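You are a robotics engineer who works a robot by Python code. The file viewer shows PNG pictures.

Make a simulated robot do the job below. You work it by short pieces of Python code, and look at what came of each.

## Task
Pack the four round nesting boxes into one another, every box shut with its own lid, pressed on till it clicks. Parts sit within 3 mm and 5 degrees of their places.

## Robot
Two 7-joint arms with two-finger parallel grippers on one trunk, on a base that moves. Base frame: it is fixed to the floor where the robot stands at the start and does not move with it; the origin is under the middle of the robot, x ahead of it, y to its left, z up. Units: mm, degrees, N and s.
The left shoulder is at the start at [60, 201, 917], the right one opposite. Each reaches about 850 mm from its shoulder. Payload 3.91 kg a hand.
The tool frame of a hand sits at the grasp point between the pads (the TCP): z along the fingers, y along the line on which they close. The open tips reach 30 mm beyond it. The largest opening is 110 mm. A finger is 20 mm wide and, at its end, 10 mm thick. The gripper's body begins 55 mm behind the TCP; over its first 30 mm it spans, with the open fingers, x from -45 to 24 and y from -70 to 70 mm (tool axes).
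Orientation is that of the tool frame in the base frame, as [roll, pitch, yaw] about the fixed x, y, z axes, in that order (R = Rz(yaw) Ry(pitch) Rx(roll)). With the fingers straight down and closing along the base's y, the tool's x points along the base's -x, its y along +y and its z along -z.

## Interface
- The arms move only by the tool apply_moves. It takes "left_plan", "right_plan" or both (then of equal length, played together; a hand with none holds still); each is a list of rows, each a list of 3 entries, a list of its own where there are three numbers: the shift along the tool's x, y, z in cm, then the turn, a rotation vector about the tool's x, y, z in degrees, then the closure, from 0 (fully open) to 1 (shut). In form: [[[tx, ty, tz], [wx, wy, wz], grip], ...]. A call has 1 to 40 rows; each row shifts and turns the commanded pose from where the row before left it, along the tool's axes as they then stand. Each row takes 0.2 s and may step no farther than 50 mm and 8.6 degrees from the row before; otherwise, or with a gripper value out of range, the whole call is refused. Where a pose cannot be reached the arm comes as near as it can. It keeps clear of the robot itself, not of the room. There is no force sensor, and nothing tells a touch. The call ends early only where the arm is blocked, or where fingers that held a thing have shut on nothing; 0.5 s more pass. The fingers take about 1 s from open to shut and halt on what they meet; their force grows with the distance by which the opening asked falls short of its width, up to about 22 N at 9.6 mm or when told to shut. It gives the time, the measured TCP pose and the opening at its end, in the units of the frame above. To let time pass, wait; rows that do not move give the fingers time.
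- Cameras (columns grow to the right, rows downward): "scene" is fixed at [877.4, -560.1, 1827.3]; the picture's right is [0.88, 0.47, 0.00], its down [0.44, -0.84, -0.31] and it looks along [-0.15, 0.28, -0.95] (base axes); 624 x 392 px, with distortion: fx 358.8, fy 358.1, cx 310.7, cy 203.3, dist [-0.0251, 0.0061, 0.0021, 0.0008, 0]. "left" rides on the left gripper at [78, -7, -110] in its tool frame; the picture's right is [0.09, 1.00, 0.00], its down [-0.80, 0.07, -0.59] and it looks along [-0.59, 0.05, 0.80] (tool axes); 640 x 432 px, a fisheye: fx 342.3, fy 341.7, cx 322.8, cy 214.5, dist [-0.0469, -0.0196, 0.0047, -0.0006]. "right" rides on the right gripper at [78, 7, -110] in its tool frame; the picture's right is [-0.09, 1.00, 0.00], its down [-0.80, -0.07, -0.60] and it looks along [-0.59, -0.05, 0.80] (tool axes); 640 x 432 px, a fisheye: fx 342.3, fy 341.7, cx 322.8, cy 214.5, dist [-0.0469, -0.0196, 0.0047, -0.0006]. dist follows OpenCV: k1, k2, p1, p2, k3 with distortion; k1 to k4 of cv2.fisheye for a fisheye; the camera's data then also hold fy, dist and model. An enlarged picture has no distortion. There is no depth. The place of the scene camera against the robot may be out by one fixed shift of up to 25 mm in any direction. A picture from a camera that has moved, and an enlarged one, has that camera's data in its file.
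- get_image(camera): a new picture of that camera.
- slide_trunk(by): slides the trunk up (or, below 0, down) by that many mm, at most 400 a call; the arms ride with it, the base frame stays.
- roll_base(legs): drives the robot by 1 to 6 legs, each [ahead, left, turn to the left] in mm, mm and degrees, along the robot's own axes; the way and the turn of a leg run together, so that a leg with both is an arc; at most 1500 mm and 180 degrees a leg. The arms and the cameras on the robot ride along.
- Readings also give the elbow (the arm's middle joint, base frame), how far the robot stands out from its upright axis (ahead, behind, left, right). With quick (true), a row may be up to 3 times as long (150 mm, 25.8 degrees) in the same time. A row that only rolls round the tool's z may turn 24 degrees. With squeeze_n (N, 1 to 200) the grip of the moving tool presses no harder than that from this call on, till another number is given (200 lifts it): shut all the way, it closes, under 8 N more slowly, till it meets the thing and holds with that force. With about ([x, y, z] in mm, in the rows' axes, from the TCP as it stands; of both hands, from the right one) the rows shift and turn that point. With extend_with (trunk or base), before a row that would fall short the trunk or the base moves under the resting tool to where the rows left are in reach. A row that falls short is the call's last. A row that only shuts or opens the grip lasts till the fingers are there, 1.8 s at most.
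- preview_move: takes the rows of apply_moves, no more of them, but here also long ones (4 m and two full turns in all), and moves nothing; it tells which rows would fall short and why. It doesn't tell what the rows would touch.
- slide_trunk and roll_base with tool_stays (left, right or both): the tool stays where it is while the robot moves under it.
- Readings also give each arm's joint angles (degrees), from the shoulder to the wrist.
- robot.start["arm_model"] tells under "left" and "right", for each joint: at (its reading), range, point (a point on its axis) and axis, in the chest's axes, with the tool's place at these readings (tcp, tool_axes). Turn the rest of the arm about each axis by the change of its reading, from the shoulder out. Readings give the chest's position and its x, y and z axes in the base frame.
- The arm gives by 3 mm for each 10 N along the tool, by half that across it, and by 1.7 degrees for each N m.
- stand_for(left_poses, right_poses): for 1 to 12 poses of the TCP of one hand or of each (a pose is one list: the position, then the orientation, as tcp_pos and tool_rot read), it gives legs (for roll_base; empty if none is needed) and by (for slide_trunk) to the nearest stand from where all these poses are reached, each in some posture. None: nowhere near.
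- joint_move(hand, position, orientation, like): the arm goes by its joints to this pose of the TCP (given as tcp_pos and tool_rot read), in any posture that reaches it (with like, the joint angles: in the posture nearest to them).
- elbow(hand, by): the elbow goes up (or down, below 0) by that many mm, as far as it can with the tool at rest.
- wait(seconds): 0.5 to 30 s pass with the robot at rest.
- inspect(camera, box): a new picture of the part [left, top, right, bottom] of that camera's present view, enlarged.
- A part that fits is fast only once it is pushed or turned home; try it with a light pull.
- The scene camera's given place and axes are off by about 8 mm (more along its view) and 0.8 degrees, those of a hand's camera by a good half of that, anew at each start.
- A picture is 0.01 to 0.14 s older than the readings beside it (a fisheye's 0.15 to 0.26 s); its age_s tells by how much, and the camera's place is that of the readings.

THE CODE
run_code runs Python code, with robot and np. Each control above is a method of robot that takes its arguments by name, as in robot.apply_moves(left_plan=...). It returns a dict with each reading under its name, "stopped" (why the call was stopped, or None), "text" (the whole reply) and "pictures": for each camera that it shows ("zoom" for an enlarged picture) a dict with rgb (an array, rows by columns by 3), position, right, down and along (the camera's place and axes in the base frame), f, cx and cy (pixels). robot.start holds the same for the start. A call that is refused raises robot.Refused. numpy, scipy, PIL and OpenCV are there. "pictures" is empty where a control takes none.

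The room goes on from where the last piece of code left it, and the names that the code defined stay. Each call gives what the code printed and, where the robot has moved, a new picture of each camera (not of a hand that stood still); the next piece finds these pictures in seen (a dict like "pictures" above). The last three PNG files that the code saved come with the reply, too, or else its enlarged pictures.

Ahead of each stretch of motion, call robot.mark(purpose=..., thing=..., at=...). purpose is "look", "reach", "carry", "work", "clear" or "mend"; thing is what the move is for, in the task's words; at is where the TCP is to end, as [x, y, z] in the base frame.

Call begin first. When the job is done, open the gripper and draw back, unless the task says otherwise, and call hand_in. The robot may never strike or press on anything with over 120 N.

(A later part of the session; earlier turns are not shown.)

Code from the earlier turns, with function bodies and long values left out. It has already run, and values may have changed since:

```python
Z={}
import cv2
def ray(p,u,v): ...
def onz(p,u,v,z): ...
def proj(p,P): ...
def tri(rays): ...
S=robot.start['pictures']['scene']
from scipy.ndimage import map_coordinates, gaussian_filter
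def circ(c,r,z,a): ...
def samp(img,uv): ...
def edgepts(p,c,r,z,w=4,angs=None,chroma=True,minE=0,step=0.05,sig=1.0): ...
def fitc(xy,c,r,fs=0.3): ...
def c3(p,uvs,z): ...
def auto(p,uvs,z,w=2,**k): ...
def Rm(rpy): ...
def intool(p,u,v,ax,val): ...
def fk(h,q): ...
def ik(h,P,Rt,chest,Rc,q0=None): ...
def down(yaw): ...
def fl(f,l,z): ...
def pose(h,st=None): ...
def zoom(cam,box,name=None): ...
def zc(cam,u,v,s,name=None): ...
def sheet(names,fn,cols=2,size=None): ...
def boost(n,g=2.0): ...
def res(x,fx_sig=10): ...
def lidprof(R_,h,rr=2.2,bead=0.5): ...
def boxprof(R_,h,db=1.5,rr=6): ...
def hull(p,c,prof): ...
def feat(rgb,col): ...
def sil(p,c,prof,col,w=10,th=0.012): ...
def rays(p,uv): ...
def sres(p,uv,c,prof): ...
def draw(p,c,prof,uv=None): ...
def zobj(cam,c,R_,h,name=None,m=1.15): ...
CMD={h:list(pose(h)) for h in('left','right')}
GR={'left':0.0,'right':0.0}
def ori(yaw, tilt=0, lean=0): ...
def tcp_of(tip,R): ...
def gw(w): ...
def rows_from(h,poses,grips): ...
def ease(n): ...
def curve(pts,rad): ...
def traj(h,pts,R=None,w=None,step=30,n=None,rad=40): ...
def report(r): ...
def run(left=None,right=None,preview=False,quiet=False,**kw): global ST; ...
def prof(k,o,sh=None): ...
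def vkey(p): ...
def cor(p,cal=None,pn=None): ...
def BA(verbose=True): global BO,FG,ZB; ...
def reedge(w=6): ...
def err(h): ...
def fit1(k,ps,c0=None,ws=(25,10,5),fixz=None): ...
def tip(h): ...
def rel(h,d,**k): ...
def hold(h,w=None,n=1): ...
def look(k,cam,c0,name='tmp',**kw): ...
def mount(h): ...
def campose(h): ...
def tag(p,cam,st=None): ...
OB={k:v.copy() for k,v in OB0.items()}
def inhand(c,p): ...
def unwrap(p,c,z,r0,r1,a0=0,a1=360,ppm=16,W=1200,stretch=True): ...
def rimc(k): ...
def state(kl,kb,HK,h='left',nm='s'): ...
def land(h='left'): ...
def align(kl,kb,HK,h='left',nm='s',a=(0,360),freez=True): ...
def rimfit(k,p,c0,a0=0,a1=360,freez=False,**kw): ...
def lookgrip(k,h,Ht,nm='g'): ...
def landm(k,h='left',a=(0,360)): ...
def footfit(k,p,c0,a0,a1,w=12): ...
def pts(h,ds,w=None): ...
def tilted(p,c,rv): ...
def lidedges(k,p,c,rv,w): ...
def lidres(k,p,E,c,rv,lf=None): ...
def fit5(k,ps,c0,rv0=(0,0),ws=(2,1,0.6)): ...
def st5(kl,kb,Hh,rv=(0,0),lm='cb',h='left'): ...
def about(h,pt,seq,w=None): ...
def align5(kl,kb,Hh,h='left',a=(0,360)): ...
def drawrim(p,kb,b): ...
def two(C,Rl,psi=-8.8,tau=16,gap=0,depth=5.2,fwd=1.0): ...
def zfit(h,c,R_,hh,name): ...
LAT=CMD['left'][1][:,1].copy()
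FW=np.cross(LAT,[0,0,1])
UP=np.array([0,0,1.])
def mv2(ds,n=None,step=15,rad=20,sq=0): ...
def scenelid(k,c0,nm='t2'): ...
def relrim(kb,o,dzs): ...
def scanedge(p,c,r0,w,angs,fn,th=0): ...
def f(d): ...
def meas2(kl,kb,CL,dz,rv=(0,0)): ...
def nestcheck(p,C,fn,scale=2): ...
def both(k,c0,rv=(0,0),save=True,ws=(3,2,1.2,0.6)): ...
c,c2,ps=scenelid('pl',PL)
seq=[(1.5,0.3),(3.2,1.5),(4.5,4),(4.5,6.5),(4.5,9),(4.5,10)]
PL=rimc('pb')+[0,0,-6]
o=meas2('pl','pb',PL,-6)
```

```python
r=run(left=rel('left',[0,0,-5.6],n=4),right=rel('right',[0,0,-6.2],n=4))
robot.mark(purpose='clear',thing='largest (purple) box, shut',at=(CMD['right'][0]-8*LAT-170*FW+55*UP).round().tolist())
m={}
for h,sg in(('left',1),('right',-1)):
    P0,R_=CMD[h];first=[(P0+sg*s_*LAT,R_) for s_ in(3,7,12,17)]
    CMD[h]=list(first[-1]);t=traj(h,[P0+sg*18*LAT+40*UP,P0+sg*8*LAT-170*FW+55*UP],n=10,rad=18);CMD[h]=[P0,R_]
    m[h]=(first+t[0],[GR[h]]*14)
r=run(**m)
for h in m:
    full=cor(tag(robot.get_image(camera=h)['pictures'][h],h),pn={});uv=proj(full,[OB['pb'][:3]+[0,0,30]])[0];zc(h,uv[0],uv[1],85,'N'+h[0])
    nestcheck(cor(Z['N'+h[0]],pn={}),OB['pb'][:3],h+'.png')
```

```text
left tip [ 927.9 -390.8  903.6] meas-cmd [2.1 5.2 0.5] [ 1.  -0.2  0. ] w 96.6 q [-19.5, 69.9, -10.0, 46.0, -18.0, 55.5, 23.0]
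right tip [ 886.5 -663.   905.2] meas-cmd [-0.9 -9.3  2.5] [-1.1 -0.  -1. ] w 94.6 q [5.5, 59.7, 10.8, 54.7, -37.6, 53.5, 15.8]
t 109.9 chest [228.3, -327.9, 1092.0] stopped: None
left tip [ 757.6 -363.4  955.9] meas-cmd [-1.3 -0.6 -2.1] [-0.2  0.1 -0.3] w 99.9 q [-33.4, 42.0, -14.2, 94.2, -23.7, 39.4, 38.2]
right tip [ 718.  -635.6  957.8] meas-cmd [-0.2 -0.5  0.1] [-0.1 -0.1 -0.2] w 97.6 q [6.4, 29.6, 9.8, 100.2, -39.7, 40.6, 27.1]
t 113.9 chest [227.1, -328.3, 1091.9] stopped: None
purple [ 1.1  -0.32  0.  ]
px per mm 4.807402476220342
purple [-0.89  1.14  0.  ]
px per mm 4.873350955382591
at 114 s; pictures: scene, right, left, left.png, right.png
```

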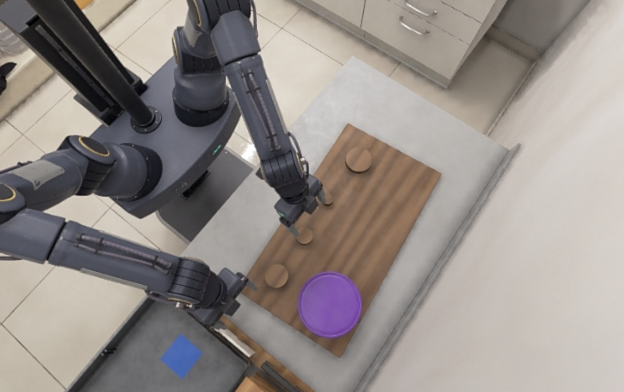

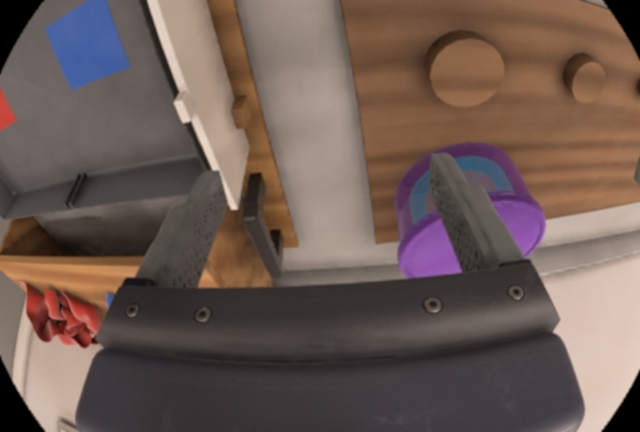

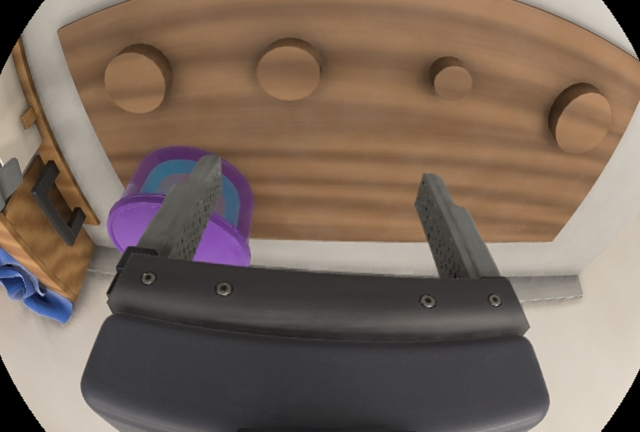

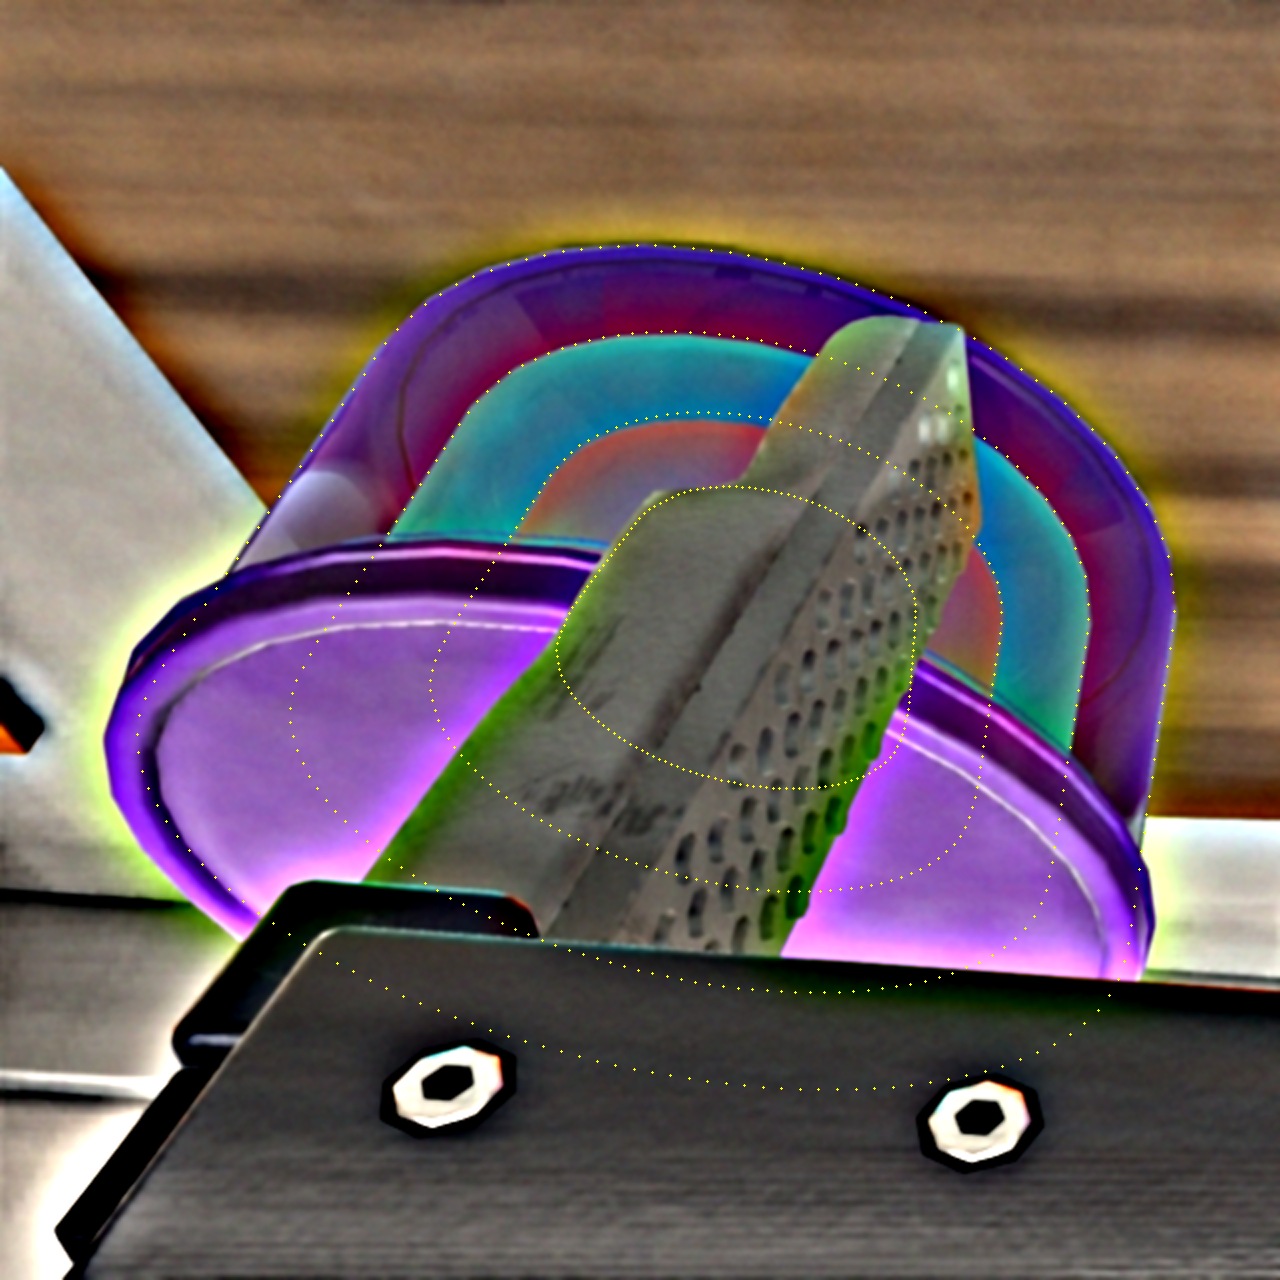

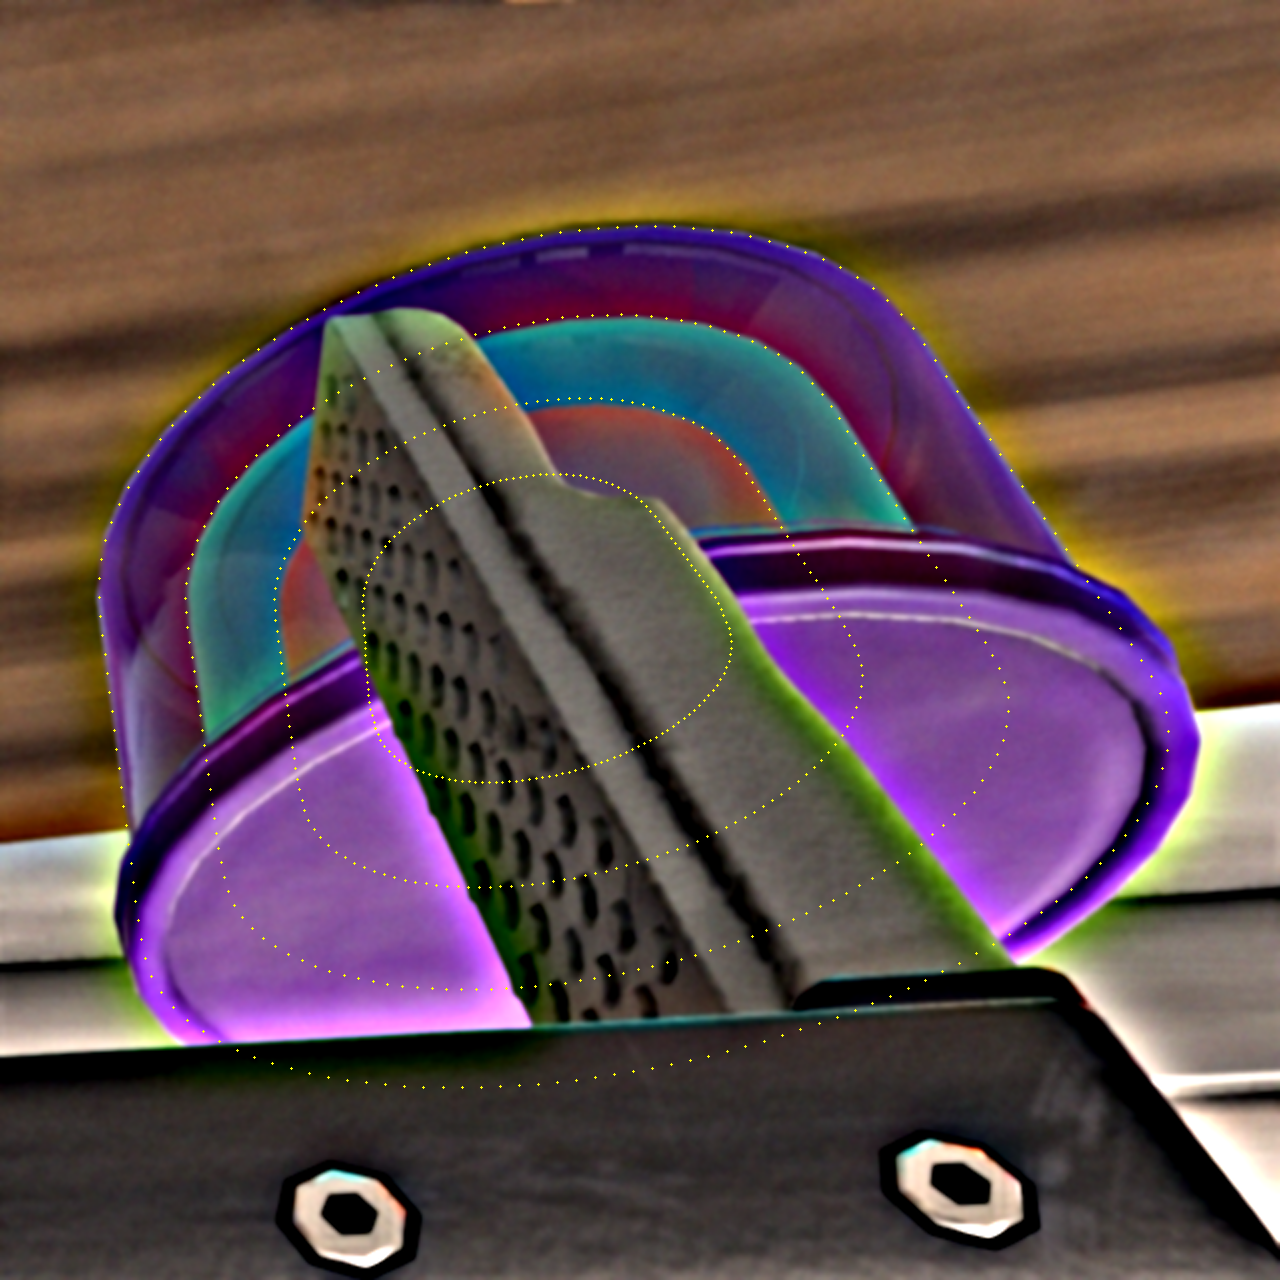

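```python
ims=[]
for n in('nest1','nest2'):
    p=cor(Z[n],pn={});c=fit1('pb',[p],OB['pb'][:3],fixz=OB['pb'][2],ws=(10,5))[0]
    im=p['rgb'].astype(float);sm=gaussian_filter(im,(1,1,0));im=np.clip(sm+5*(sm-gaussian_filter(im,(10,10,0))),0,255).astype(np.uint8);im=cv2.resize(im,None,fx=3,fy=3,interpolation=cv2.INTER_CUBIC)
    for i,k in enumerate(('pb','cb','ob','kb')):
        for a in hull(p,c+[0,0,4.2*i],prof(k,OB[k]))[0]: cv2.circle(im,(int(a[0]*3+1.5),int(a[1]*3+1.5)),1,(255,255,0),-1)
    ims.append(im[280:1100,600:1700])
sheet(ims,'a.png',1)
now=robot.get_image(camera='scene')['pictures']['scene']['rgb'];zoom('scene',[150,262,340,392],'ob_s2')
sheet([S['rgb'],now,'ob_s','ob_s2'],'b.png')
print(scenelid('pl',rimc('pb')-[0,0,7])[:2],OB['pb'][:2])
```

```text
(array([ 905.48, -526.77,  897.81]), array([ 905.48, -526.77])) [ 905.38 -527.  ]
at 114 s; pictures: a.png, b.png
```

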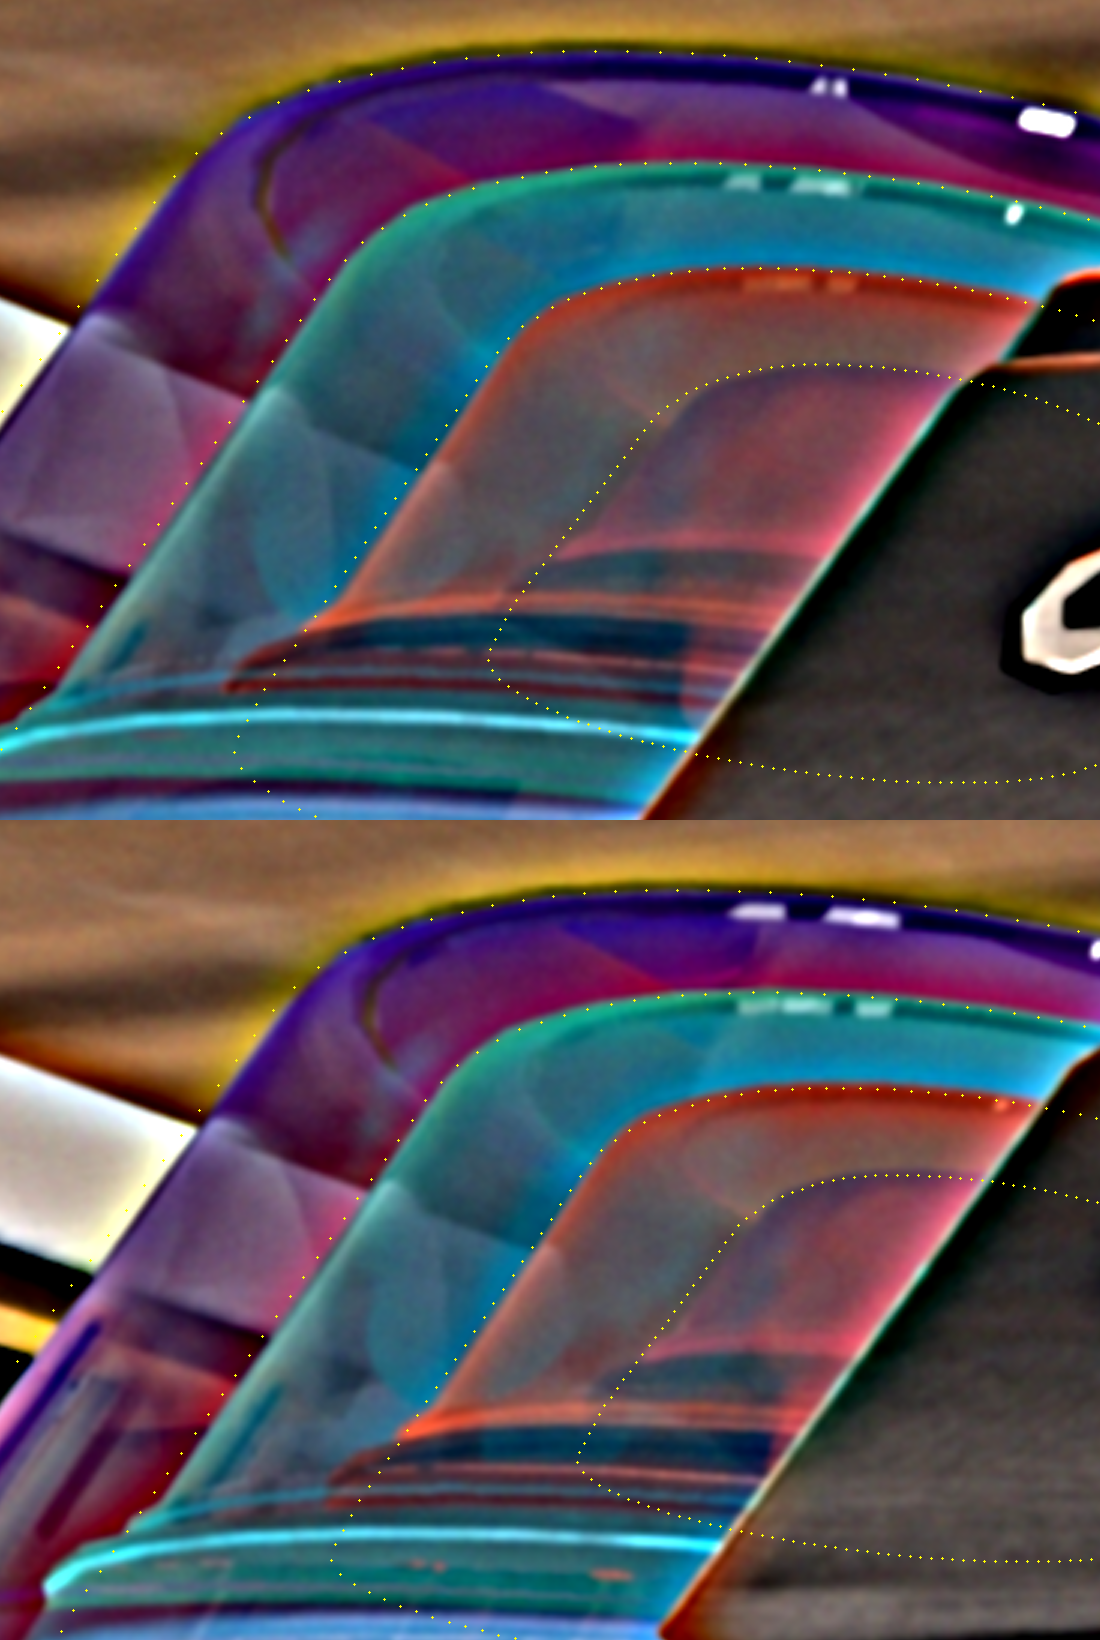

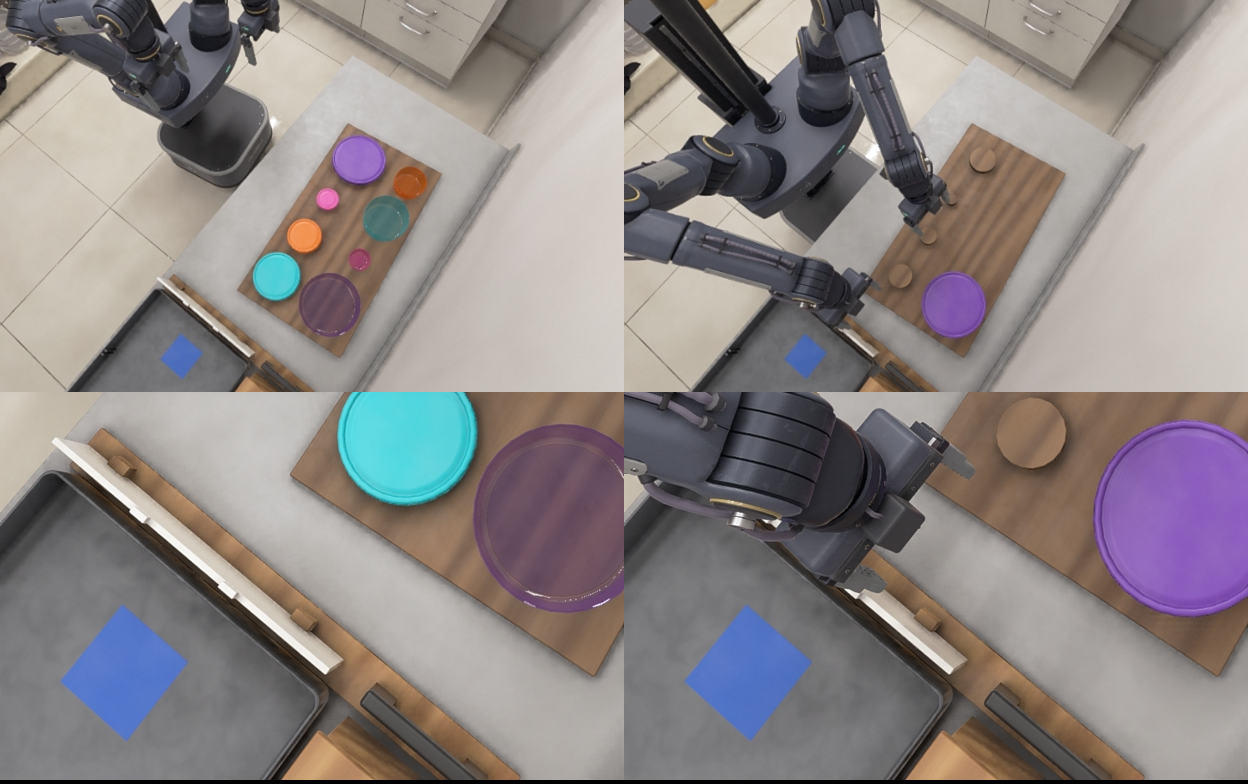

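Request:
hand_in()

```text
Handed in.
```

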